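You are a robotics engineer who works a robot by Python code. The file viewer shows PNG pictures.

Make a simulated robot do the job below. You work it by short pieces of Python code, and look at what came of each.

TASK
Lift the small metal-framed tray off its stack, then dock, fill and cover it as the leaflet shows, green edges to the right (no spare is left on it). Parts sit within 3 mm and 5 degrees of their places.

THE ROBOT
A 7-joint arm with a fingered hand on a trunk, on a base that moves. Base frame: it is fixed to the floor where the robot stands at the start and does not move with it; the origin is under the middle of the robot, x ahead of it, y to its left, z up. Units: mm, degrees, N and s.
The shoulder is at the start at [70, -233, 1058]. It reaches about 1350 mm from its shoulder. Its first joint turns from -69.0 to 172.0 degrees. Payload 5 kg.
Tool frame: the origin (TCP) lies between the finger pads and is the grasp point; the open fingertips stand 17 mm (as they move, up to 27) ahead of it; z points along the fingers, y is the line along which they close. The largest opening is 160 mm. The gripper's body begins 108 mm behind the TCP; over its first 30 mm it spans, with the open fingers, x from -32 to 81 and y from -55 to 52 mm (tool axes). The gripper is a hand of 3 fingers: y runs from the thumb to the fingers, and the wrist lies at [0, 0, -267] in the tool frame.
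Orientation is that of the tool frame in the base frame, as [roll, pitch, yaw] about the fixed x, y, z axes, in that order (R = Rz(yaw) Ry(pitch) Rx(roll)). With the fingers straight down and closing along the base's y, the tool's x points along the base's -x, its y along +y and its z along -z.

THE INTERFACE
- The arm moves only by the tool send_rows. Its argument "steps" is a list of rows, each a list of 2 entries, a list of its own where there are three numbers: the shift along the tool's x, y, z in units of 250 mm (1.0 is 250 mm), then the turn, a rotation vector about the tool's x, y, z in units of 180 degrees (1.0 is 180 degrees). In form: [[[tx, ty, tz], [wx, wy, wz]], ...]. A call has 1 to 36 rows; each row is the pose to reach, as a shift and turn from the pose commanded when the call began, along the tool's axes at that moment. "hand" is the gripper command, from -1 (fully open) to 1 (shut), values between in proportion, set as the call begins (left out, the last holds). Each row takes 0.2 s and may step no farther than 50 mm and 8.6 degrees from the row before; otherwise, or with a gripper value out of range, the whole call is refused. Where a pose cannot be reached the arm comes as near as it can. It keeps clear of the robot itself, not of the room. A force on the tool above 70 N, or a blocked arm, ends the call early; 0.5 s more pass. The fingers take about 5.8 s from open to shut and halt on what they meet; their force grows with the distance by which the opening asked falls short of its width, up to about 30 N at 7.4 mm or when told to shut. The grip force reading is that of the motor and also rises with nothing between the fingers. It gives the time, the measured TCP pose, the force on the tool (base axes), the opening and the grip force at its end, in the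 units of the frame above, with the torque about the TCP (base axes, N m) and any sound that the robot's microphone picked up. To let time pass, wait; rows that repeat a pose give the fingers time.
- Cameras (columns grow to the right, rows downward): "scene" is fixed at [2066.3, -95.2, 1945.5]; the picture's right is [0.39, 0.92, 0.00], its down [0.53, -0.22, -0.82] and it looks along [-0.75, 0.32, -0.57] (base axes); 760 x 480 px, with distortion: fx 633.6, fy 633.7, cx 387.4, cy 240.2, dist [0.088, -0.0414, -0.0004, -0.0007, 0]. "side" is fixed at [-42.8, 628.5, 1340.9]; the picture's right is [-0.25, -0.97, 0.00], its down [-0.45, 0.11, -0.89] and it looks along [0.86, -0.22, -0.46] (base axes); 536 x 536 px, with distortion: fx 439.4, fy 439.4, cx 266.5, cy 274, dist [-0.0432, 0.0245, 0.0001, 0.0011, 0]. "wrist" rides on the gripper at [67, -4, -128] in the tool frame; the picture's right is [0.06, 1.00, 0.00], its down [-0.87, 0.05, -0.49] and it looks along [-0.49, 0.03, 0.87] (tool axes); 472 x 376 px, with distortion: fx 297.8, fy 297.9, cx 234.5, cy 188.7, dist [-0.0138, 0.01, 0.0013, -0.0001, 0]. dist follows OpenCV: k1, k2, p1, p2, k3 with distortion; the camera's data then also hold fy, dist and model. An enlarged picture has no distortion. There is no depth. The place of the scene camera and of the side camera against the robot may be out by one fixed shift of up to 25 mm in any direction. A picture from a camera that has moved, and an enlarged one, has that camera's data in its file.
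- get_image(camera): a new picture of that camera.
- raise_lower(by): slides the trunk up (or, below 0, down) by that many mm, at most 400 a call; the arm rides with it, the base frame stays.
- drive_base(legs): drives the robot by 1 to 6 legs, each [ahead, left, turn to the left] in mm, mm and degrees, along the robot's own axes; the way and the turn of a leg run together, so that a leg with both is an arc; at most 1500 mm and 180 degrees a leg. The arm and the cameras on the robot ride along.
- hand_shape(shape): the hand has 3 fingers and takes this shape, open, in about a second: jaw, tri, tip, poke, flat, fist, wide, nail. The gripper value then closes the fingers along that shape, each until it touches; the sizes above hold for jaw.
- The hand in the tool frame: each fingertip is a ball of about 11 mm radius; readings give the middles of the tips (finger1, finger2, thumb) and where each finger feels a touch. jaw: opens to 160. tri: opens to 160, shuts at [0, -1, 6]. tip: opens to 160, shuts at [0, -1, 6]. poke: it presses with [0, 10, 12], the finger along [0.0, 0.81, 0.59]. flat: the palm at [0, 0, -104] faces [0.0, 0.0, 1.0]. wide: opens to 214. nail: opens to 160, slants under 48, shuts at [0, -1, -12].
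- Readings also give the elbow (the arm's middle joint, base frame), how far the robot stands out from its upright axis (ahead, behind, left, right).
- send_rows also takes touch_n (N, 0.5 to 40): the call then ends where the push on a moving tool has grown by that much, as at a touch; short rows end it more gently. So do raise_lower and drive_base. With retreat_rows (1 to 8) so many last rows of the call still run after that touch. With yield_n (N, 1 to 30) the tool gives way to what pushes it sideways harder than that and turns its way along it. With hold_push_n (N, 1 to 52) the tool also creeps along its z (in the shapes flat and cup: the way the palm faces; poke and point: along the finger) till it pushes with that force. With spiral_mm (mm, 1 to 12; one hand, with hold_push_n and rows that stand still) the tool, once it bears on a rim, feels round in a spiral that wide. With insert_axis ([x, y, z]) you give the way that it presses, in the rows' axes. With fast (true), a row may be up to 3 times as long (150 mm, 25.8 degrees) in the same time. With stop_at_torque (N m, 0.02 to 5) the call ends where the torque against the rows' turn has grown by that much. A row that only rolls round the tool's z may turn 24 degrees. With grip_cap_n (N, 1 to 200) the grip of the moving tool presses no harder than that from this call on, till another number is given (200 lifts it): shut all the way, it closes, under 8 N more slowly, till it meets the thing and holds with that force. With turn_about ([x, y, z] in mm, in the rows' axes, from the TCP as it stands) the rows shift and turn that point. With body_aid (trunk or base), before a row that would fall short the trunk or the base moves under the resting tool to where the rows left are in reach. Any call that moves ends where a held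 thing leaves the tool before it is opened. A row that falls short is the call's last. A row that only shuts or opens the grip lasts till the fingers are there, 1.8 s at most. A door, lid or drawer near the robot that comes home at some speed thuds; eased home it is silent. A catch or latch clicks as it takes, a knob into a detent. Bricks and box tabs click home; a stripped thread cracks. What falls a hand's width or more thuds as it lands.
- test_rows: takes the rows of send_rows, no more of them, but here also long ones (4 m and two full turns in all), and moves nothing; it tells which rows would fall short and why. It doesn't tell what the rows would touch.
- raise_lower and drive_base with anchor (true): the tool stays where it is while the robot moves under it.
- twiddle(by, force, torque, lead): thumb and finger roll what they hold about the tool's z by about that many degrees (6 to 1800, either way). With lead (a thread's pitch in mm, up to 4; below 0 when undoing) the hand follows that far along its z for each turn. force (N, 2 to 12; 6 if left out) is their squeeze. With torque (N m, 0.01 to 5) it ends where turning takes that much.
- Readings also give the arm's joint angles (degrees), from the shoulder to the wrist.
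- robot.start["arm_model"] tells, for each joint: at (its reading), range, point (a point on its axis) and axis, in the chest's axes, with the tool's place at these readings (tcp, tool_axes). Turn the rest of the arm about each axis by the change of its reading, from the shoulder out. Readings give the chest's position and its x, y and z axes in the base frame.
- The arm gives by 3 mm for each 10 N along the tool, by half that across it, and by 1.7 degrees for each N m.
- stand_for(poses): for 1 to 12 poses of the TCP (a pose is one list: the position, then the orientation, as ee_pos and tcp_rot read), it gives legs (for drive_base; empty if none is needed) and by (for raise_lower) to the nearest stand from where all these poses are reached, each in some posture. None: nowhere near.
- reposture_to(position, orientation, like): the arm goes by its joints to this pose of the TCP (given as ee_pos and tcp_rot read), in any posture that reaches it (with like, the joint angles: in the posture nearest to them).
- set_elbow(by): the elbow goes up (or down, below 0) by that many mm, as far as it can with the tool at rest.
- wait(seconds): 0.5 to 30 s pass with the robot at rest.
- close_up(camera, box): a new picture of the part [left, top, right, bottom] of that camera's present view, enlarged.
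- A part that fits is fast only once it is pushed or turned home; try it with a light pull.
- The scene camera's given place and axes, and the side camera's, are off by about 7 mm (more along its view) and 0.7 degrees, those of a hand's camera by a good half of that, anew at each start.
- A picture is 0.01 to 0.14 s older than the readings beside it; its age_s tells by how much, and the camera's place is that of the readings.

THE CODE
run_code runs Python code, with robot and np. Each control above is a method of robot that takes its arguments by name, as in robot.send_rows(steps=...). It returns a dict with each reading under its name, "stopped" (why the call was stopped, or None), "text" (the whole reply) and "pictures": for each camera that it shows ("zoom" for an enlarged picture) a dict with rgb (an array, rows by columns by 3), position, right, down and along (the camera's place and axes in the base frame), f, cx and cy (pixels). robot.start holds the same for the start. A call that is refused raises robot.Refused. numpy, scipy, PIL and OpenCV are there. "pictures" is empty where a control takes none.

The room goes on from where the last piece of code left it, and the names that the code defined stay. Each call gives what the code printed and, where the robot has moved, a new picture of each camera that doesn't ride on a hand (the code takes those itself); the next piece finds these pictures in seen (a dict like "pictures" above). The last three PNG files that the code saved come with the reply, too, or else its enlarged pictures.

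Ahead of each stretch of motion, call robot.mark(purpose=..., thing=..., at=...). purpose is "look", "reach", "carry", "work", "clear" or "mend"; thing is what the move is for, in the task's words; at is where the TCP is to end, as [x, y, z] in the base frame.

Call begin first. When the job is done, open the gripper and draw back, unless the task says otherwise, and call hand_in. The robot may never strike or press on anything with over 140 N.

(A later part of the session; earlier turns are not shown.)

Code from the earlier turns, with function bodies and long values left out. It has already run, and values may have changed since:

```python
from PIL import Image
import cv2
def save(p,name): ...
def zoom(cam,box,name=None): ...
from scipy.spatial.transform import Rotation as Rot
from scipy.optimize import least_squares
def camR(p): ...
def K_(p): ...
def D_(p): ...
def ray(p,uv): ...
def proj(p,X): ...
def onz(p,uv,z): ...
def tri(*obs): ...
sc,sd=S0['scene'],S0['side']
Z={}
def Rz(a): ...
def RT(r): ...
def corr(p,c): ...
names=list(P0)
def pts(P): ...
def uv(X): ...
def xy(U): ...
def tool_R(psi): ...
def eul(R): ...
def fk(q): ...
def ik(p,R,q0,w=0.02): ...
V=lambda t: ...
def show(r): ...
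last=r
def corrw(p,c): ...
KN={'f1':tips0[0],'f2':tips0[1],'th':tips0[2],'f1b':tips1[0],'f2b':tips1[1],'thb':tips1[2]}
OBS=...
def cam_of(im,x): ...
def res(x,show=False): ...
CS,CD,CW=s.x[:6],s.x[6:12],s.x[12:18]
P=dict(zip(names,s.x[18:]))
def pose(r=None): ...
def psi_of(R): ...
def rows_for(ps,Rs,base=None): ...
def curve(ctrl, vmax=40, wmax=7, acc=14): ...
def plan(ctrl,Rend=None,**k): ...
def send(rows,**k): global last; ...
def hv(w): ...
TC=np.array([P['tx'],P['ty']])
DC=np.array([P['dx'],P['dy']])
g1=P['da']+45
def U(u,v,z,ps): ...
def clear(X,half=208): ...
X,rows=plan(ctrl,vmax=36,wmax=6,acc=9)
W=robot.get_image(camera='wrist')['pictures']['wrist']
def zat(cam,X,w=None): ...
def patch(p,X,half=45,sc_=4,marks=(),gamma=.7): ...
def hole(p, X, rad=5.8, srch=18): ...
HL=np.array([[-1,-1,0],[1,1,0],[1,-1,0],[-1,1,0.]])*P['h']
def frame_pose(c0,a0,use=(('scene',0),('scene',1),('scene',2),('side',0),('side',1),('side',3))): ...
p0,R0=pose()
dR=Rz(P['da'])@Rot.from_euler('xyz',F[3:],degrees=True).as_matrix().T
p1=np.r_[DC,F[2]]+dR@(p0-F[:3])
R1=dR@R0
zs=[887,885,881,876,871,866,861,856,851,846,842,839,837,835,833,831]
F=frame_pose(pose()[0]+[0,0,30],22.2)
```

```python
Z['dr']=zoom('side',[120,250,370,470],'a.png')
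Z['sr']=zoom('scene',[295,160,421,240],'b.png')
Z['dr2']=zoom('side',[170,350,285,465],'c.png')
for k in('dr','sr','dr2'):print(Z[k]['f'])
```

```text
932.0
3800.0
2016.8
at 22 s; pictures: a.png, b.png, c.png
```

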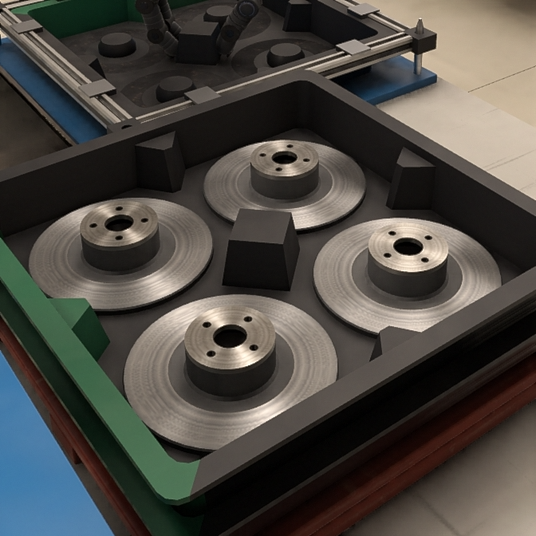

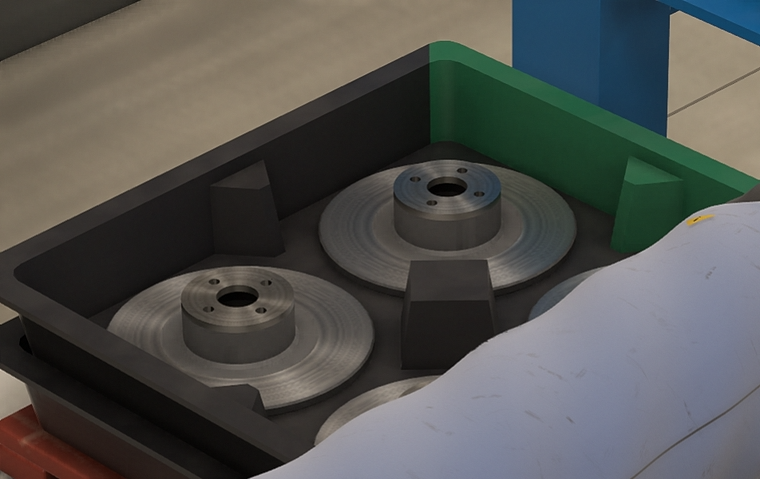

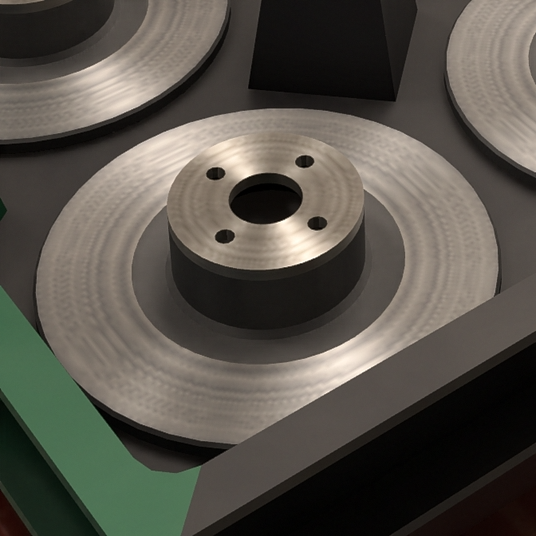

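```python
dr,sr,dr2=corr(Z['dr'],CD),corr(Z['sr'],CS),corr(Z['dr2'],CD)
print(tri((dr,(407.5,246.5)),(sr,(237.5,296))),tri((dr,(230,336)),(sr,(446.5,186.5))))
pc=[tri((dr,a),(sr,b)) for a,b in [((238.5,208.5),(491,300)),((290.5,212),(409.5,301)),((283.5,244),(410,261)),((227,240),(488,260))]];print(pc)
zh=tri((dr,(230,336)),(sr,(446.5,186.5)))[0][2]
RO={n:onz(dr,p,zh) for n,p in dict(A=(407.5,246.5),B=(230,336),C=(118.5,222.5),D=(284.5,157.5)).items()}
for n in RO: print(n,RO[n],Rz(-P['ta'])[:2,:2]@(RO[n][:2]-TC))
print('hat dia',np.linalg.norm(onz(dr2,(167,205),zh)-onz(dr2,(364,197),zh)))
print('disc dia',np.linalg.norm(onz(dr2,(37,290),zh-22)-onz(dr2,(498,255),zh-22)))
n=onz(dr2,(266,270),zh)
for dz in(15,20,25):print(dz,proj(dr2,n-[0,0,dz]))
BH=dict(A=[(389.5,233.5),(428,237),(425,260),(384,256)],B=[(206.5,324),(249,318),(254,347.5),(211.5,353.5)],C=[(118,208.5),(145,220),(120,237),(93,225)],D=[(281,147),(306,157.5),(287,168),(262,156.5)])
BA={}
for n in BH:
    an=[np.arctan2(*(onz(dr,p,zh)-RO[n])[[1,0]]) for p in BH[n]];BA[n]=np.degrees(np.angle(np.exp(4j*np.array(an)).mean()))/4
print(BA)
L=zoom('scene',[505,215,631,295]);L['rgb'].shape
Lc=corr(L,CS)
# rectify the leaflet
BL,BR,TR=xy([935,300,803]),xy([1355,303,803]),xy([1355,444,1061])
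q=proj(Lc,[BL,BR,TR,BL+TR-BR]).astype(np.float32)
H=cv2.getPerspectiveTransform(q,np.float32([[0,2080],[2940,2080],[2940,0],[0,0]]))
im=cv2.warpPerspective(L['rgb'],H,(2940,2080),flags=cv2.INTER_CUBIC)[250:1200,1900:2940]
Image.fromarray(((im/255.)**.7*255).astype(np.uint8)).save('a.png')
```

```text
(array([482.3, 436.8, 906. ]), [0.2, 0.2]) (array([421.6, 577.7, 906.2]), [0.1, 0.1])
[(array([548.7, 549.6, 913.8]), [0.1, 0.1]), (array([533.8, 511.7, 914.2]), [0.6, 0.6]), (array([497.2, 526. , 913.9]), [0.1, 0.1]), (array([511.8, 564.1, 913.7]), [0.4, 0.4])]
A [482.19 437.   906.2 ] [-76.84 -76.32]
B [421.68 577.86 906.2 ] [-76.95  76.98]
C [563.58 638.9  906.2 ] [77.52 77.17]
D [623.6  497.04 906.2 ] [ 76.79 -76.86]
hat dia 57.84523337675831
disc dia 136.42348822113632
15 [[268.08 309.35]]
20 [[268.77 322.24]]
25 [[269.46 335.03]]
{'A': np.float64(20.72940260976377), 'B': np.float64(42.2174608466993), 'C': np.float64(-3.0140395974300764), 'D': np.float64(-10.266741043127412)}
at 22 s; pictures: a.png
```

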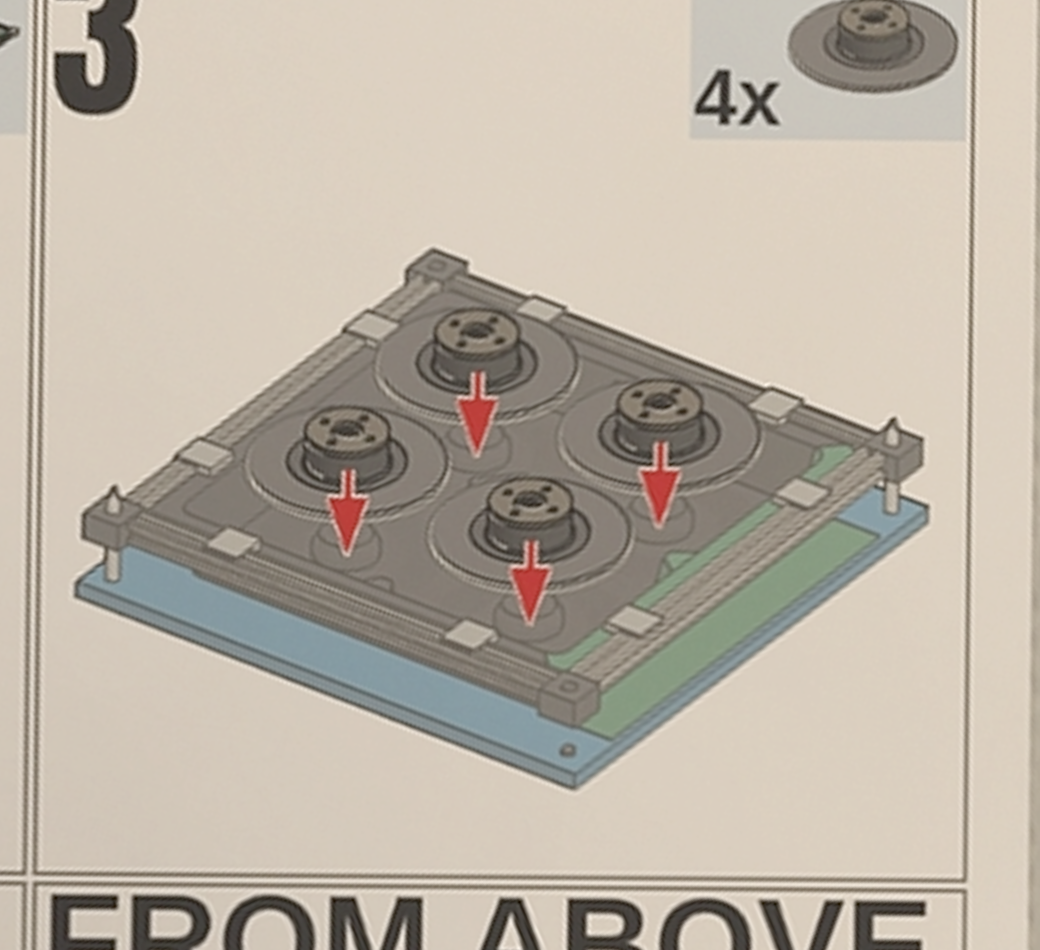

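```python
p0,R0=pose()
send(rows_for([p0-[0,0,2.5]],[R0]))
rdock=last;Z['w4']=zoom('wrist',[90,70,390,330])
p0,R0=pose()
robot.mark(purpose='clear',thing='metal-framed tray',at=[*p0[:2],900])
X,rows=plan([[*p0[:2],900,g1]],vmax=25,acc=8)
send([[[0,0,0],[0,0,0]]]*2+rows,hand=hv(82))
Z['w5']=zoom('wrist',[0,0,472,376],'w.png');r5=last
Z['sb']=zoom('scene',[375,300,501,380],'a.png')
save(Z['w4'],'b.png')
```

```text
{'stopped': None, 'time_s': 21.9, 'ee_pos': [1025.9, 516.8, 837.6], 'tcp_rot': [178.9, 0.0, 157.4], 'wrist_force': [1.3, -1.8, -4.6], 'torque': [-0.07, 0.01, -0.01], 'gripper_width': 40.9, 'gripper_force': 29.9, 'fingertips': [[15.5, 32.4, 5.7], [-14.6, 31.6, 5.9], [0.1, -29.7, 4.8]], 'joint angles': [134.7, 53.4, -137.9, 104.3, -74.2, 20.3, 161.5]}
{'touch': [[14.4, 25.1, 7.4], [-15.1, 24.8, 7.0], [-0.3, -21.8, 6.7]], "joints allow a turn about the tool's z of": [10.0, -330.0]}
{'stopped': None, 'time_s': 25.8, 'ee_pos': [1026.1, 516.9, 896.3], 'tcp_rot': [179.8, -0.3, 157.5], 'wrist_force': [-0.1, 1.7, 0.0], 'torque': [-0.01, -0.01, 0.0], 'gripper_width': 81.4, 'gripper_force': 0.1, 'fingertips': [[14.8, 50.9, 5.8], [-15.3, 51.3, 6.3], [-0.6, -53.3, 4.9]], 'joint angles': [138.4, 52.2, -137.0, 102.0, -78.5, 25.1, 158.9]}
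{"joints allow a turn about the tool's z of": [10.0, -330.0]}
at 26 s; pictures: scene, side, w.png, a.png, b.png
```

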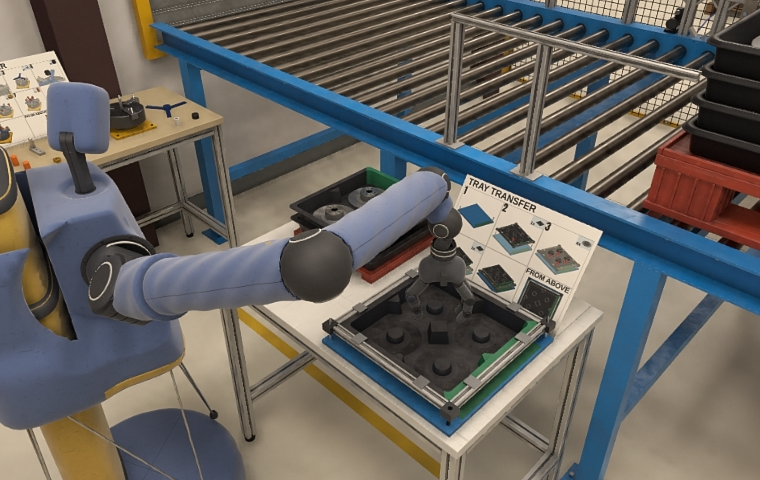

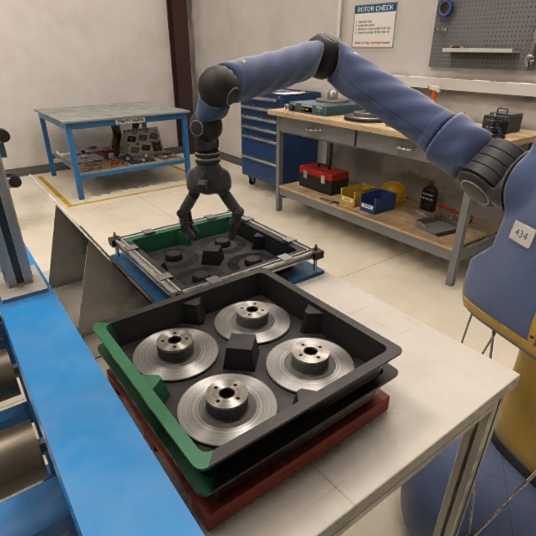

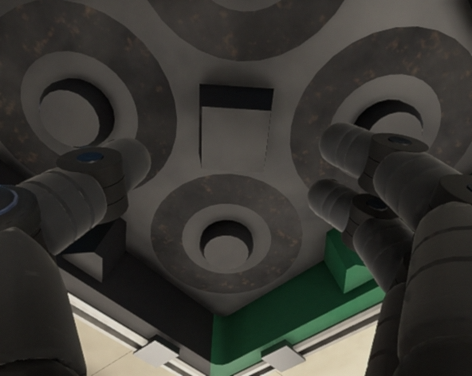

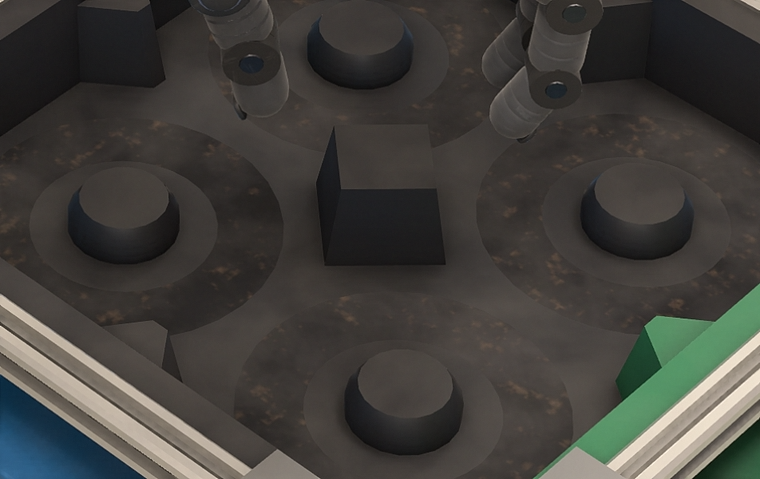

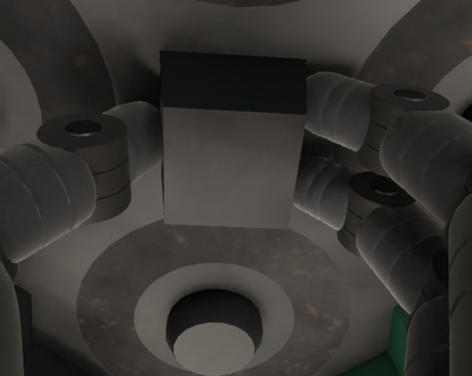

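```python
OBS+=[('sb','e'+n,u,v) for n,u,v in [('bA',124,197),('bC',640,193),('bD',405,383),('bB',362,27),('tW',335,125),('tN',428,124),('tE',436,188),('tS',341,189),('fS',325,264),('fE',445,264)]]
OBS+=[('w5','e'+n,u,v) for n,u,v in [('tW',200.5,106),('tN',271.5,110),('tE',264,170),('tS',201,167),('fW',200,85),('fN',273,89),('bA',69,119),('bD',226,251)]]
OBS+=[('w4','e'+n,u,v) for n,u,v in [('tW',161,106),('tN',305,115),('tE',290,229),('tS',164,224),('fW',161,51),('fN',305,59),('bD',214,350)]]
OBS+=[('w3',n,u,v) for n,u,v in [('tS',169,97),('tW',299,105),('tN',284,212),('tE',170,206),('fS',167,46),('fW',302,55),('bC',216,331)]]
WI=['w1','w3','w4','w5']
def res(x,show=False):
    P=dict(zip(names,x[18:34]));o=pts(P);o.update(KN);out=[]
    E=dict(P,tx=x[34],ty=x[35],tz=x[36],ta=x[37]);o.update({'e'+k:v for k,v in pts(E).items()})
    for im,n,u,v in OBS:
        c=cam_of(im,x)
        if im[0]=='w': j=WI.index('w1' if im=='w2' else im);c=corr(c,x[38+6*j:44+6*j])
        e=proj(c,o[n])[0]-(u,v)
        if show and np.abs(e).max()>1.5: print(im,n,e.round(1))
        out+=list(e/(3 if n in KN else 1))
    out+=list(x[:3]/15)+list(x[3:6]/.5)+list(x[6:9]/15)+list(x[9:12]/.5)+list(x[12:15]/2.5)+list(x[15:18]/.3)+list(x[38:]/np.tile([.7,.7,.7,.1,.1,.1],4))
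    return np.array(out)
s=least_squares(res,np.r_[CS,CD,CW,[P[n] for n in names],DC,865.5,22.2,np.zeros(24)])
res(s.x,True); CS,CD,CW=s.x[:6],s.x[6:12],s.x[12:18]; P=dict(zip(names,s.x[18:34]));E=s.x[34:38]
print(CS,CD,CW,E,s.x[38:].reshape(4,6)); print({k:round(float(v),2) for k,v in P.items()})
TC=np.array([P['tx'],P['ty']]);DC=np.array([P['dx'],P['dy']])
dr,sr=corr(Z['dr'],CD),corr(Z['sr'],CS)
zh=tri((dr,(230,336)),(sr,(446.5,186.5)))[0][2]
RO={n:onz(dr,p,zh) for n,p in dict(A=(407.5,246.5),B=(230,336),C=(118.5,222.5),D=(284.5,157.5)).items()};print(RO)
EP=pts(dict(P,tx=E[0],ty=E[1],tz=E[2],ta=E[3]));SEAT={n:EP['b'+n] for n in 'ABCD'};print(SEAT)
PL=[('D',147.5,'C'),('C',155,'B'),('B',118,'D'),('A',180,'A')]
def dturn(n): return -((BA[n]-E[3])%90)
Q=[]
for n,ps,m in PL:
    print(n,ps+dturn(n));Q+=[[*RO[n][:2],902,ps],[*SEAT[m][:2],842,ps+dturn(n)]]
Q=np.array(Q)
for q in (Q[:4],Q[4:]): print(robot.test_rows(steps=rows_for(q[:,:3],[tool_R(a) for a in q[:,3]]))['text'])
```

```text
d1 th [0.1 1.6]
d1 f1 [-2.8  2.1]
d1 f2 [3.5 3.3]
d7 f1b [-2.  -3.1]
d7 f2b [ 1.6 -2.8]
d7 thb [-3.8  0.7]
w1 tE [-0.1  1.6]
w5 efW [-0.6 -1.7]
w4 etW [1.7 0.6]
w4 etE [-2.5 -0.2]
[ -4.15   8.01 -10.98   0.53   0.29  -0.67] [  9.06   9.41 -18.33  -0.12  -0.13   0.02] [ 0.47  3.28  1.62 -0.35 -0.13 -0.01] [1026.98  516.43  866.71   22.32] [[-0.1  -0.2   0.1  -0.03  0.01  0.05]
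 [ 0.42  0.23 -0.02  0.04 -0.03 -0.  ]
 [ 0.38 -0.2  -0.43 -0.04 -0.   -0.05]
 [-0.18  0.39  0.37  0.03 -0.01 -0.01]]
{'tx': 521.34, 'ty': 537.72, 'tz': 968.54, 'ta': 23.25, 'h': 191.68, 'p': 27.92, 'pz': -12.01, 'q': 35.36, 'fz': -49.6, 'b': 76.88, 'bz': -34.22, 'dx': 1026.72, 'dy': 516.1, 'dz': 812.79, 'da': 22.33, 'ph': 71.57}
{'A': array([480.87, 437.34, 906.7 ]), 'B': array([420.27, 578.06, 906.7 ]), 'C': array([562.01, 639.18, 906.7 ]), 'D': array([622.12, 497.47, 906.7 ])}
{'A': array([985.05, 416.11, 832.5 ]), 'B': array([926.66, 558.35, 832.5 ]), 'C': array([1068.9 ,  616.75,  832.5 ]), 'D': array([1127.3,  474.5,  832.5])}
D 90.08576540359827
C 90.33306395790093
B 98.10156351377155
A 91.5896217507071
every row is in reach
fingertips at the last pose, as now bent (base frame): [[913.0, 609.0, 836.0], [943.0, 609.0, 835.0], [928.0, 505.0, 838.0]]
every row is in reach
fingertips at the last pose, as now bent (base frame): [[969.0, 467.0, 837.0], [999.0, 467.0, 836.0], [987.0, 363.0, 839.0]]
at 26 s; pictures: scene, side
```

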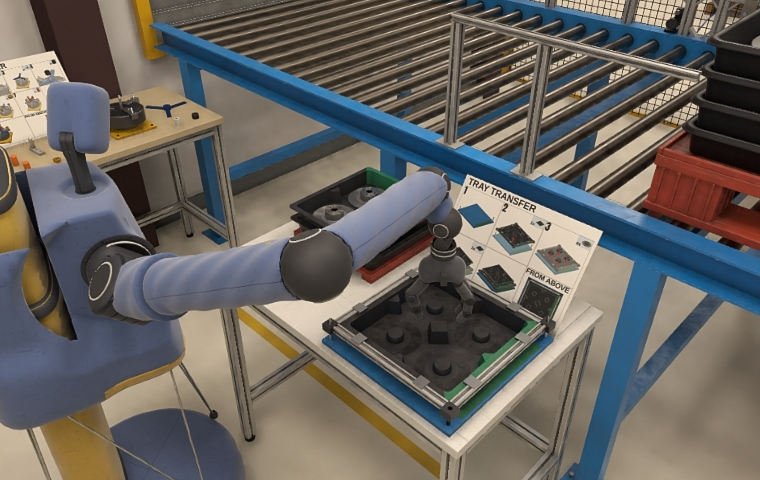

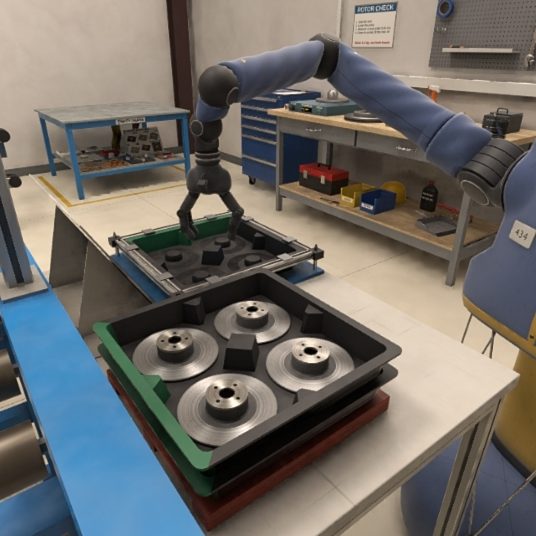

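```python
def gpos(n,ps): return RO[n][:2]-1.5*tool_R(ps)[:2,1]
n,ps,m=PL[0];g=gpos(n,ps);p0,R0=pose()
robot.mark(purpose='reach',thing='first rotor',at=[*g.round(1),902.5])
X,rows=plan([[*p0[:2],990,psi_of(R0)+5],[*((p0[:2]+g)/2),1000,(ps+psi_of(R0))/2],[*g,1000,ps],[*g,940,ps],[*g,911,ps]],vmax=45,wmax=8,acc=12)
print([(uv(x[:3])) for x in X])
send(rows)
Wa=zoom('wrist',[90,70,390,330],'w.png');print(onz(corrw(Wa,CW),(236,150),zh), proj(corrw(Wa,CW),RO[n]))
a=zat('side',RO[n]);save(a,'a.png')
```

```text
[array([1146.,   85.,  904.]), array([1143.,   86.,  924.]), array([1133.,   89.,  953.]), array([1104.,  100.,  982.]), array([1065.,  114.,  994.]), array([1024.,  128.,  996.]), array([983., 143., 998.]), array([944., 157., 999.]), array([ 906.,  170., 1000.]), array([ 868.,  184., 1000.]), array([832., 197., 999.]), array([795., 210., 994.]), array([766., 220., 970.]), array([766., 220., 939.]), array([766., 220., 919.]), array([766., 220., 911.])]
{'stopped': None, 'time_s': 29.3, 'ee_pos': [623.9, 497.9, 909.6], 'tcp_rot': [-179.8, -0.3, -122.6], 'wrist_force': [0.7, 0.2, 0.0], 'torque': [0.01, 0.04, 0.02], 'gripper_width': 81.5, 'gripper_force': 0.1, 'fingertips': [[15.4, 50.8, 6.4], [-15.3, 51.3, 6.3], [-0.6, -53.3, 4.9]], 'joint angles': [131.7, 21.2, -125.2, 103.8, -63.6, 33.1, 116.6]}
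{"joints allow a turn about the tool's z of": [60.0, -290.0]}
[623.88 502.58 906.7 ] [[233.31 135.91]]
at 29 s; pictures: scene, side, w.png, a.png
```

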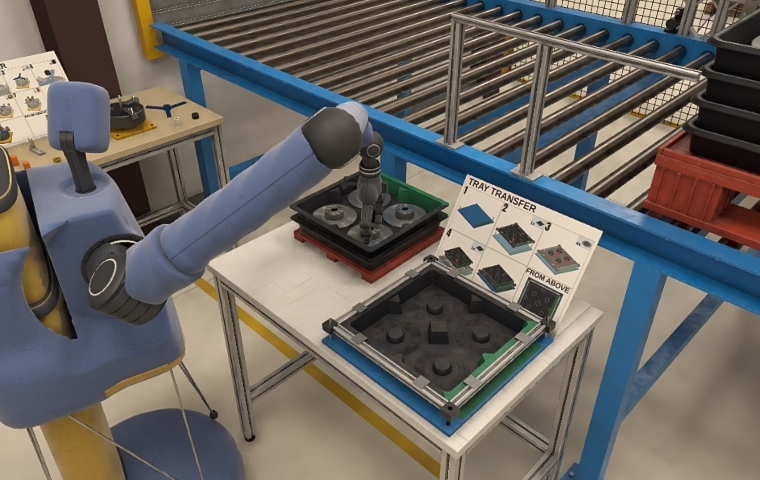

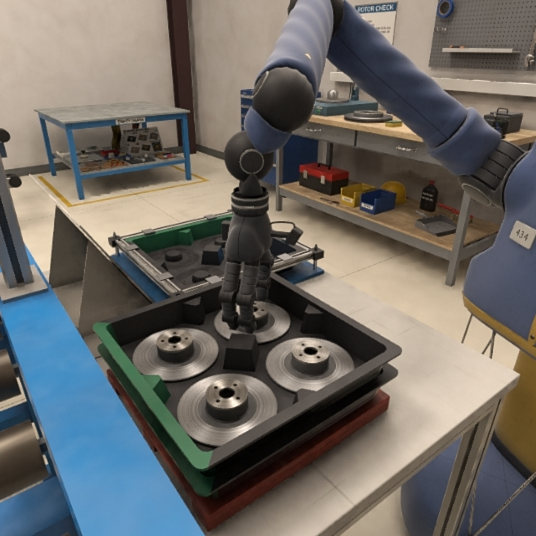

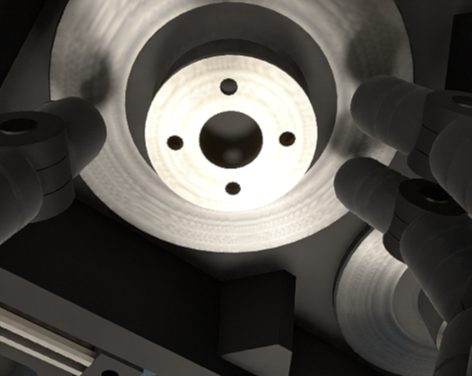

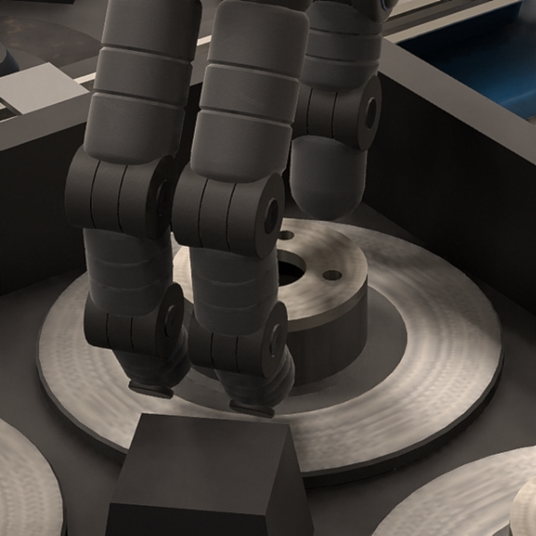

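```python
def see_rotor(ztool=None,zw=None,name='w.png'):
    # hat centre (tool frame and base frame) and bolt-hole angle from the wrist camera
    p=corrw(zoom('wrist',[90,70,390,330]),CW);p0,R0=pose()
    if zw is None: zw=p0[2]-ztool
    g=p['rgb'].mean(2);c=proj(p,[*p0[:2],zw])[0]
    yy,xx=np.mgrid[:g.shape[0],:g.shape[1]];mk=np.hypot(xx-c[0],yy-c[1])<85
    bg=cv2.morphologyEx(g.astype(np.float32),cv2.MORPH_CLOSE,cv2.getStructuringElement(cv2.MORPH_ELLIPSE,(25,25)))
    n,lab,stt,cen=cv2.connectedComponentsWithStats((g<.55*bg).astype(np.uint8))
    H=[cen[i] for i in range(1,n) if 90<stt[i,4]<400 and max(stt[i,2:4])<26 and 12<np.linalg.norm(onz(p,cen[i],zw)[:2]-p0[:2])<26]
    im=p['rgb'].copy()
    for h in H: cv2.drawMarker(im,tuple(np.round(h).astype(int).tolist()),(255,0,0),cv2.MARKER_CROSS,8,1)
    Image.fromarray(im).save(name)
    assert len(H)==4,len(H)
    Xs=np.array([onz(p,h,zw) for h in H]);c=Xs.mean(0);d=Xs-c
    ang=np.degrees(np.angle(np.exp(4j*np.arctan2(d[:,1],d[:,0])).mean()))/4
    t=R0.T@(c-p0);print('rotor',c,'in tool',t,'bolt angle',round(ang,1),'r',np.linalg.norm(d,axis=1))
    return c,t,ang
c,t,ang=see_rotor(zw=zh)
g=(c[:2]*.7+RO[n][:2]*.3)-1.5*tool_R(ps)[:2,1]
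X,rows=plan([[*g,902.7,ps]],vmax=8,acc=6)
send(rows+[rows[-1]]*6,hand=1)
zg=pose()[0][2];c,t,ang=see_rotor(zw=zh)
```

```text
rotor [623.8  498.49 906.7 ] in tool [-0.46  0.42  2.9 ] bolt angle -26.9 r [19.   19.04 19.03 18.98]
{'stopped': None, 'time_s': 31.7, 'ee_pos': [625.6, 498.1, 902.9], 'tcp_rot': [180.0, -0.2, -122.7], 'wrist_force': [0.5, -0.3, 0.0], 'torque': [-0.01, 0.05, -0.02], 'gripper_width': 49.5, 'gripper_force': 30.4, 'fingertips': [[14.4, 35.8, 6.1], [-14.8, 34.5, 5.7], [0.1, -35.7, 4.5]], 'joint angles': [131.2, 21.4, -125.2, 104.1, -63.3, 32.4, 116.9]}
{'mean force': [-0.31, 0.21, -0.01], 'touch': [[11.9, 30.0, 5.9], [-11.1, 28.9, 5.9], [-0.2, -25.7, 3.9]], "joints allow a turn about the tool's z of": [60.0, -290.0]}
rotor [624.56 497.86 906.7 ] in tool [ 0.78  0.74 -3.8 ] bolt angle -26.8 r [19.04 19.06 19.03 19.03]
at 32 s; pictures: scene, side, w.png
```

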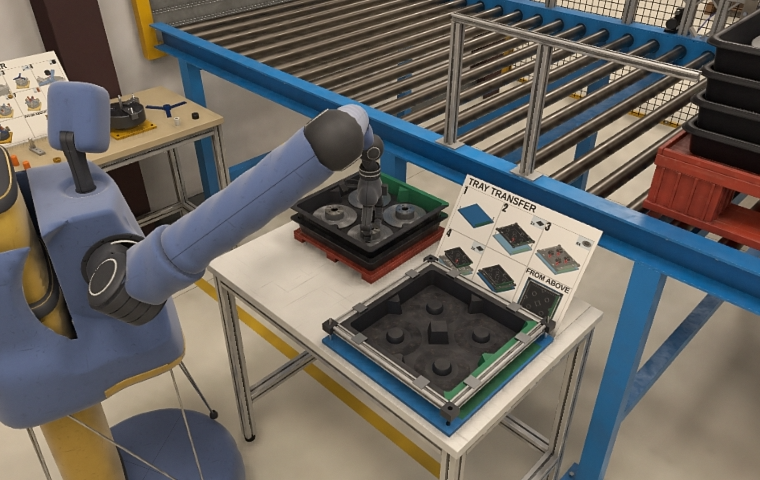

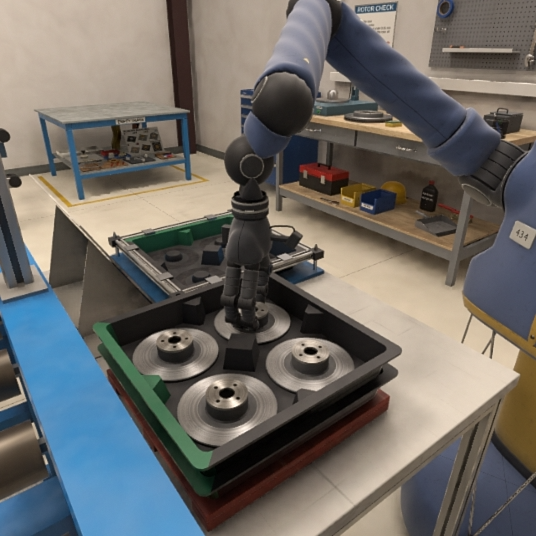

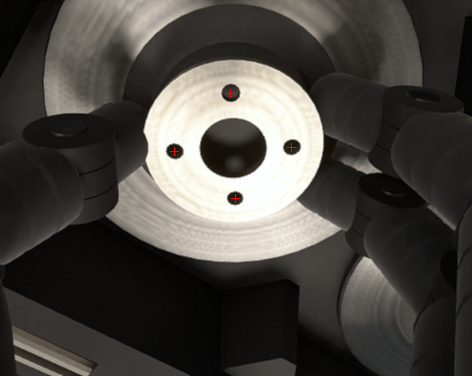

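```python
def carry_rotor(m,t,ang,thing):
    global pp,seatp
    p0,R0=pose();ps=psi_of(R0)%360
    pp=ps+(E[3]-ang);pp+=90*round((112-pp)/90)
    seatp=SEAT[m][:2]-(tool_R(pp)@t)[:2]
    robot.mark(purpose='carry',thing=thing,at=[*seatp.round(1),842.5])
    X,rows=plan([[*p0[:2],925,ps],[*p0[:2],995,ps],[*((p0[:2]+seatp)/2),995,(ps+pp)/2],[*seatp,965,pp],[*seatp,885,pp],[*seatp,865,pp]],vmax=42,wmax=7,acc=10)
    print('place psi',pp,len(rows));send(rows)
carry_rotor(m,t,ang,'first rotor')
c,t2,ang=see_rotor(ztool=t[2]);print('off seat',c-SEAT[m])
def circ(p,c,r,im,col=(0,255,0)):
    a=np.linspace(0,2*np.pi,48,endpoint=False)
    for q in proj(p,c+np.c_[np.cos(a),np.sin(a),0*a]*r): cv2.circle(im,tuple(np.round(q).astype(int).tolist()),1,col,-1)
def overlay(cam,c,name):
    p=zat(cam,c-[0,0,10]);im=p['rgb'].copy();circ(p,c,28.9,im);circ(p,c,11,im);circ(p,c-[0,0,23],68.2,im);Image.fromarray(im).save(name);return p
overlay('scene',np.r_[SEAT[m][:2],c[2]],'a.png');overlay('side',np.r_[SEAT[m][:2],c[2]],'b.png');
```

```text
place psi 106.45897346262672 19
{'stopped': None, 'time_s': 36.1, 'ee_pos': [1069.6, 616.9, 868.9], 'tcp_rot': [180.0, 0.5, -163.3], 'wrist_force': [0.7, 0.1, -6.7], 'torque': [0.01, -0.04, 0.0], 'gripper_width': 48.9, 'gripper_force': 30.5, 'fingertips': [[14.4, 35.8, 6.1], [-14.8, 34.5, 5.7], [0.1, -35.7, 4.5]], 'joint angles': [132.0, 45.3, -141.7, 85.3, -73.4, 28.6, 110.3]}
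{'touch': [[12.3, 29.9, 6.1], [-10.8, 29.1, 6.5], [-0.2, -25.7, 3.8]], "joints allow a turn about the tool's z of": [60.0, -280.0]}
rotor [1067.47  617.02  872.7 ] in tool [ 1.97  0.72 -3.81] bolt angle 22.7 r [19.02 18.86 18.88 19.06]
off seat [-1.43  0.27 40.2 ]
at 36 s; pictures: scene, side, w.png, a.png, b.png
```

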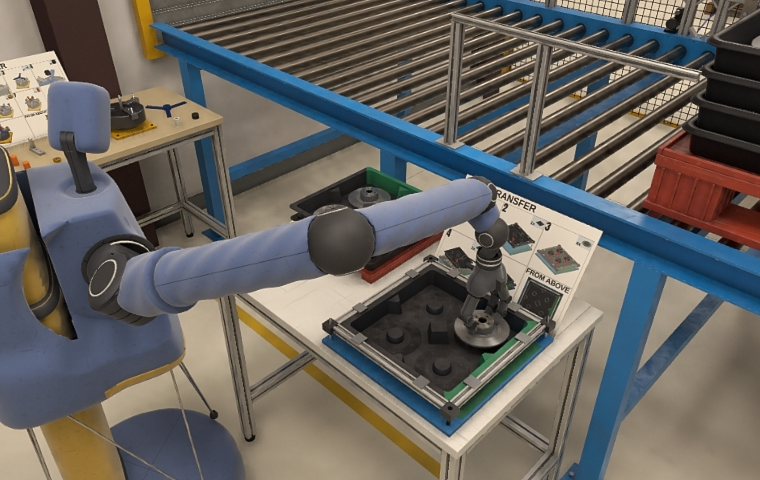

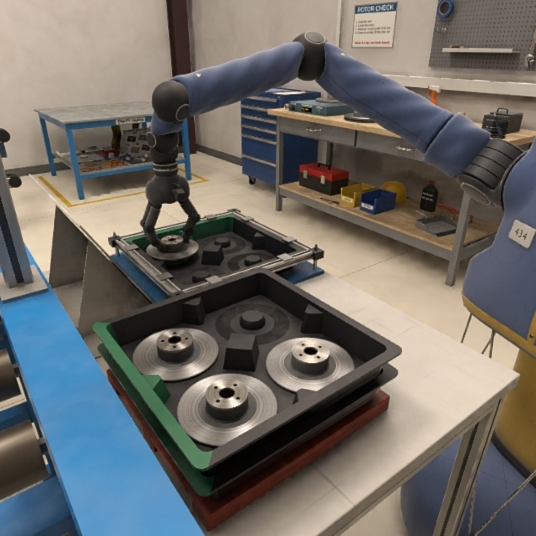

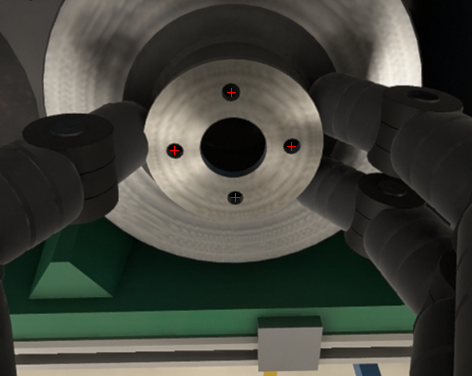

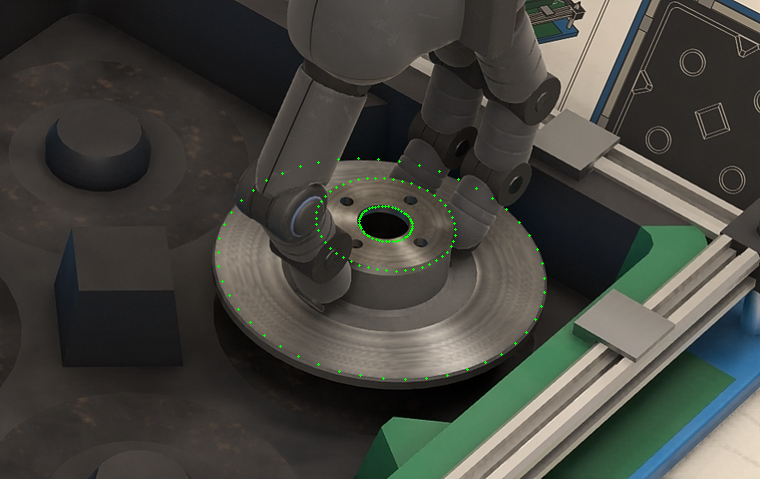

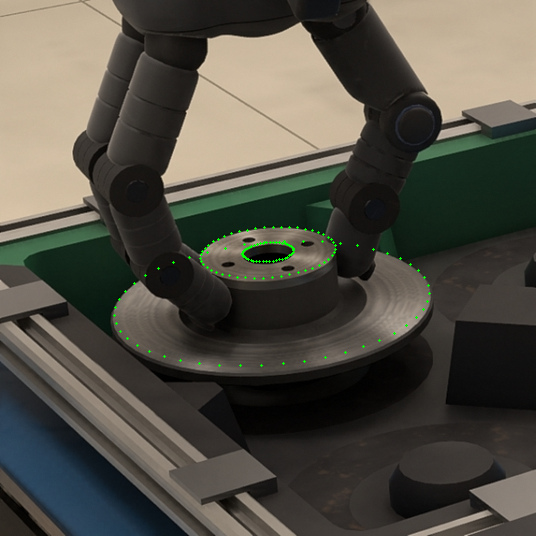

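```python
def fix_rotor(c,cams=('scene','side')):
    ob=[]
    for cam in cams:
        p=zat(cam,c-[0,0,10]);ob.append((p,hole(p,c,rad=10.3,srch=12)))
    X,e=tri(*ob);print('fixed cams',X,e,[o[1] for o in ob]);return X
cf=fix_rotor(c);print(cf-SEAT[m])
def lower(off,hat_z):
    p0,R0=pose();dz=hat_z-846.7
    xy_=p0[:2]-off[:2];zs=list(np.arange(3,dz-2,4.8))+[dz-1,dz+1,dz+3,dz+4.5]
    send(rows_for([[*xy_,p0[2]-z] for z in zs],[tool_R(pp)]*len(zs)),touch_n=6)
lower((cf+c)/2-SEAT[m],cf[2])
c,t2,ang=see_rotor(zw=846.7);cf=fix_rotor(c);print(c-SEAT[m],cf-SEAT[m])
overlay('scene',np.r_[SEAT[m][:2],846.7],'a.png')
ims=[]
for k in 'ABC':
    p=zat('side',RO[k]);g=np.linspace(-32,32,321);G=np.stack(np.meshgrid(g,-g),-1).reshape(-1,2)
    q=proj(p,np.c_[G,np.zeros(len(G))]+RO[k]).reshape(321,321,2).astype(np.float32);im=cv2.remap(p['rgb'],q[...,0],q[...,1],cv2.INTER_LINEAR);ims.append(im)
    a=np.radians(np.arange(360));v=im.mean(2)[np.round(160-95*np.sin(a)).astype(int),np.round(160+95*np.cos(a)).astype(int)]
    BA[k]=np.degrees(np.angle(((v<.5*np.median(v))*np.exp(4j*a)).sum()))/4
print(BA);Image.fromarray(np.hstack(ims)).save('b.png')
```

```text
fixed cams [1067.2  616.7  872.2] [0.4, 0.4] [array([382.37, 228.48]), array([267.66, 253.82])]
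[-1.7  -0.05 39.7 ]
{'stopped': "stopped in row 9: the force on the tool changed by as much as was asked; the commanded pose now lies on the row's line, as far along as the tool got", 'time_s': 38.5, 'ee_pos': [1071.1, 616.3, 843.2], 'tcp_rot': [179.8, -0.4, -163.7], 'wrist_force': [0.4, 0.4, -5.8], 'torque': [-0.04, 0.01, 0.02], 'gripper_width': 48.9, 'gripper_force': 30.1, 'fingertips': [[14.4, 35.8, 6.1], [-14.8, 34.5, 5.7], [0.1, -35.7, 4.5]], 'joint angles': [128.7, 47.4, -138.2, 85.3, -74.1, 26.1, 110.3]}
{'touch': [[12.3, 29.9, 6.3], [-10.9, 29.0, 6.2], [0.1, -26.0, 4.0]], "joints allow a turn about the tool's z of": [60.0, -280.0], 'stopped in row 9': "the force on the tool changed by as much as was asked; the commanded pose now lies on the row's line, as far along as the tool got"}
rotor [1069.8   618.36  846.7 ] in tool [ 0.69  2.36 -3.49] bolt angle 22.2 r [18.9  18.92 18.95 18.91]
fixed cams [1068.   617.1  846.6] [0.4, 0.4] [array([378.66, 221.43]), array([272.23, 252.25])]
[ 0.9   1.62 14.2 ] [-0.9   0.35 14.1 ]
{'A': np.float64(19.27017726126636), 'B': np.float64(42.49999999999999), 'C': np.float64(-3.7567202926245833), 'D': np.float64(-10.266741043127412)}
at 38 s; pictures: scene, side, w.png, a.png, b.png
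```

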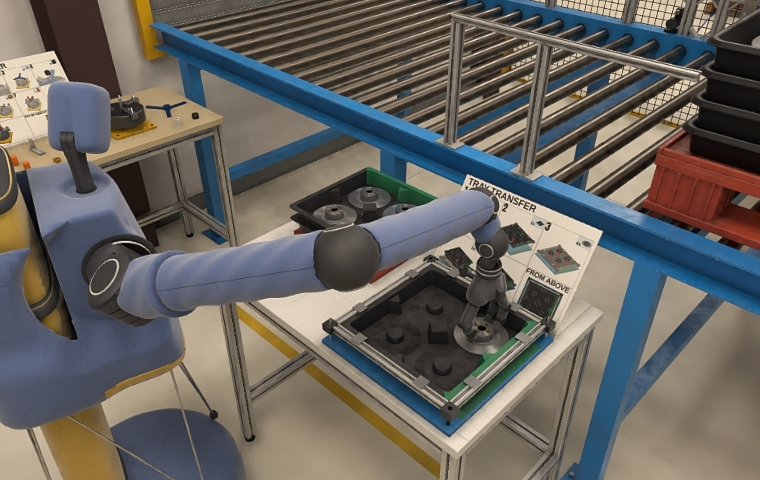

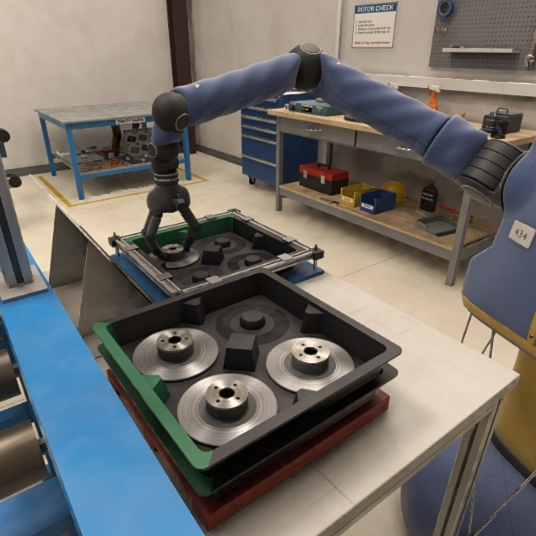

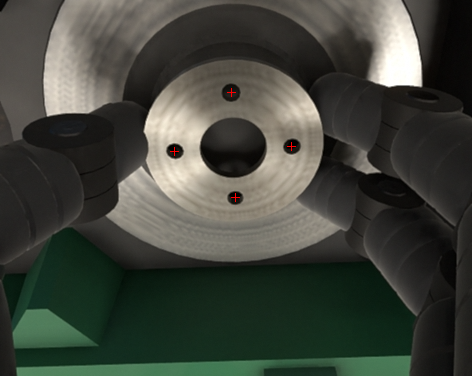

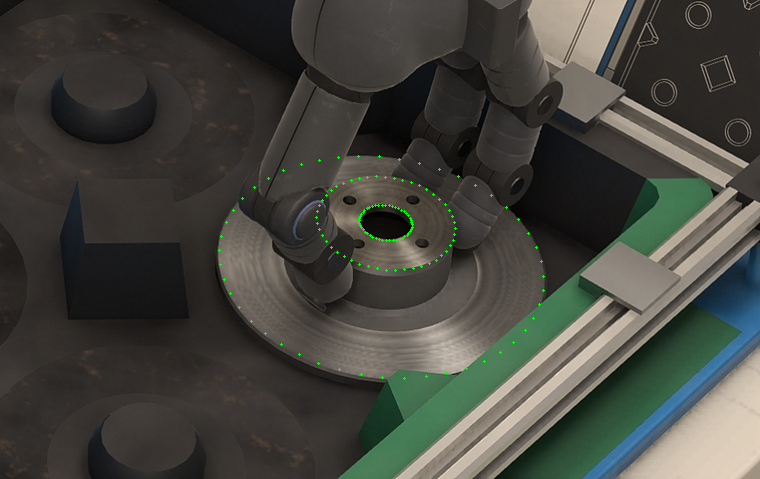

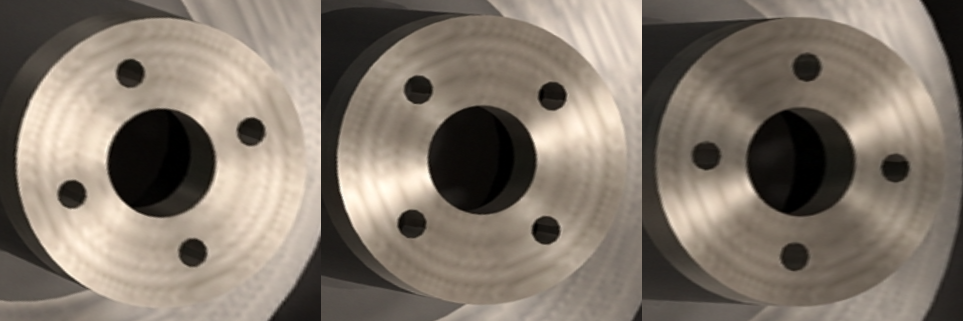

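```python
STILL=[[0,0,0],[0,0,0]]
def release(thing,w=78):
    robot.mark(purpose='clear',thing=thing,at=pose()[0].tolist())
    send([STILL],hand=hv(w))
def reach(g,ps,z,thing,zend,**k):
    p0,R0=pose();q0=psi_of(R0)%360
    robot.mark(purpose='reach',thing=thing,at=[*np.round(g,1),zend])
    mid=uv([*((p0[:2]+g)/2),0]);mid[1]=min(mid[1],215);mid=xy(mid)[:2]
    X,rows=plan([[*p0[:2],880,q0],[*p0[:2],975,q0+3],[*mid,990,(ps+q0)/2],[*g,990,ps],[*g,935,ps],[*g,z,ps]],vmax=45,wmax=8,acc=12)
    send(rows,**k)
def grip_rotor(n,ps):
    c,t,ang=see_rotor(zw=zh)
    assert np.linalg.norm(t[:2])<6
    g=(c[:2]*.5+RO[n][:2]*.5)-1.3*tool_R(ps)[:2,1]
    X,rows=plan([[*g,902.7,ps]],vmax=8,acc=6)
    send(rows+[rows[-1]]*4,hand=1)
    return see_rotor(zw=zh)
release('first rotor')
n,ps,m='C',165,'B'
reach(gpos(n,ps),ps,911,'second rotor',902.7)
if not last['stopped']: c,t,ang=grip_rotor(n,ps)
print(fix_rotor(np.r_[SEAT['C'][:2],846.7])-SEAT['C'])
```

```text
{'stopped': None, 'time_s': 39.8, 'ee_pos': [1071.0, 615.1, 842.4], 'tcp_rot': [179.8, -0.3, -163.7], 'wrist_force': [-0.8, 0.5, -0.2], 'torque': [-0.02, -0.02, -0.01], 'gripper_width': 76.6, 'gripper_force': 0.1, 'fingertips': [[15.9, 49.5, 5.9], [-14.7, 48.8, 5.3], [1.0, -49.6, 5.4]], 'joint angles': [128.7, 47.4, -138.1, 85.3, -74.1, 26.1, 110.4]}
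{'mean force': [0.21, 0.65, -1.73], "joints allow a turn about the tool's z of": [60.0, -280.0]}
{'stopped': None, 'time_s': 44.1, 'ee_pos': [562.2, 642.3, 909.9], 'tcp_rot': [-179.6, -0.1, -105.0], 'wrist_force': [-0.5, 0.5, -0.9], 'torque': [-0.02, -0.02, -0.03], 'gripper_width': 77.1, 'gripper_force': 0.0, 'fingertips': [[15.9, 49.5, 5.9], [-14.7, 48.8, 5.3], [1.0, -49.6, 5.4]], 'joint angles': [124.1, 9.2, -127.4, 76.5, -68.3, 39.5, 84.3]}
{"joints allow a turn about the tool's z of": [90.0, -270.0]}
rotor [562.52 639.12 906.7 ] in tool [ 2.98 -1.11  3.21] bolt angle -3.7 r [18.96 18.98 18.99 18.93]
{'stopped': None, 'time_s': 45.8, 'ee_pos': [563.2, 636.7, 902.9], 'tcp_rot': [179.8, -0.2, -105.0], 'wrist_force': [-1.0, -0.2, 0.2], 'torque': [0.01, 0.0, 0.01], 'gripper_width': 49.7, 'gripper_force': 30.3, 'fingertips': [[15.0, 35.5, 6.5], [-15.1, 36.5, 6.0], [-0.1, -34.5, 4.7]], 'joint angles': [123.8, 10.2, -126.8, 77.8, -67.7, 38.4, 85.2]}
{'mean force': [-0.58, -0.04, -0.01], 'touch': [[11.0, 28.7, 6.2], [-11.8, 30.4, 5.9], [0.4, -26.6, 4.0]], "joints allow a turn about the tool's z of": [90.0, -270.0]}
rotor [561.6  638.04 906.7 ] in tool [-0.86  1.91 -3.8 ] bolt angle -3.8 r [18.75 18.79 18.76 18.75]
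fixed cams [1068.4  614.   846.1] [2.9, 2.9] [array([385.44, 221.63]), array([280.47, 254.94])]
[-0.5  -2.75 13.6 ]
at 46 s; pictures: scene, side, w.png
```

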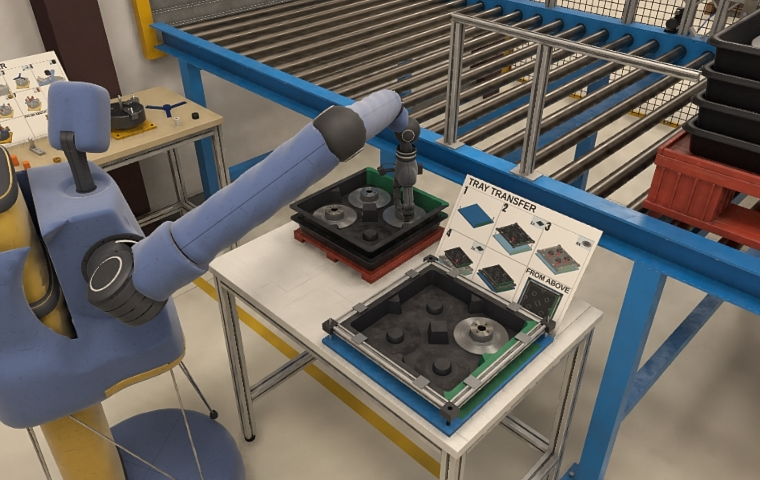

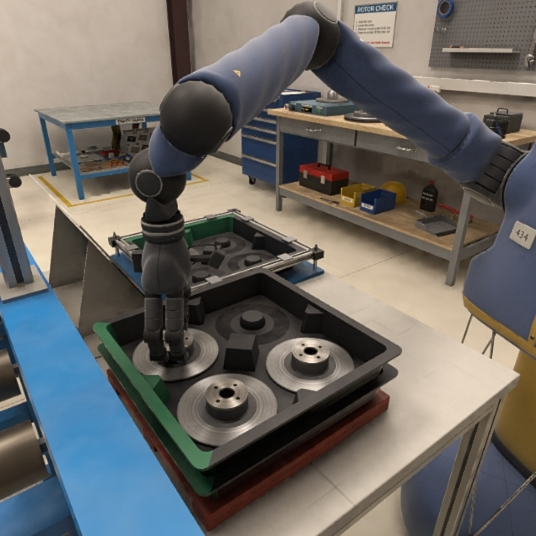

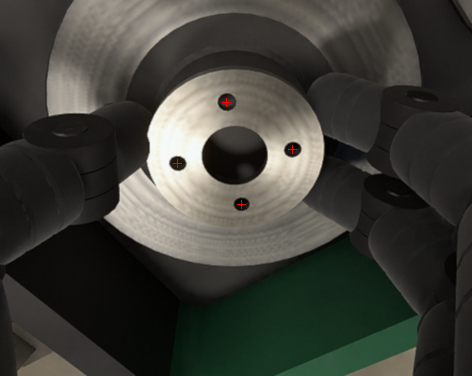

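```python
carry_rotor(m,t,ang,'second rotor')
c,t2,ang=see_rotor(ztool=t[2]);print('off seat',c-SEAT[m])
cf=fix_rotor(c);print(cf-SEAT[m])
overlay('scene',np.r_[SEAT[m][:2],cf[2]],'a.png');overlay('side',np.r_[SEAT[m][:2],cf[2]],'b.png');
```

```text
place psi 101.10975926323434 17
{'stopped': None, 'time_s': 49.6, 'ee_pos': [927.9, 556.5, 864.9], 'tcp_rot': [180.0, 0.2, -168.7], 'wrist_force': [-1.4, -0.1, -7.8], 'torque': [-0.04, 0.01, -0.01], 'gripper_width': 48.6, 'gripper_force': 30.0, 'fingertips': [[14.8, 35.1, 5.3], [-14.7, 37.0, 7.3], [-0.1, -34.5, 4.7]], 'joint angles': [130.8, 43.8, -132.7, 100.1, -73.3, 25.1, 133.7]}
{'touch': [[10.6, 29.1, 5.6], [-11.9, 29.8, 7.4], [0.5, -26.1, 3.6]], "joints allow a turn about the tool's z of": [40.0, -310.0]}
rotor [928.35 559.61 868.7 ] in tool [-1.07  2.96 -3.79] bolt angle 22.5 r [18.83 18.88 18.9  18.81]
off seat [ 1.69  1.25 36.2 ]
fixed cams [927.4 558.4 867.4] [0.3, 0.3] [array([377.68, 225.05]), array([274.56, 250.12])]
[ 0.74  0.05 34.9 ]
at 50 s; pictures: scene, side, w.png, a.png, b.png
```

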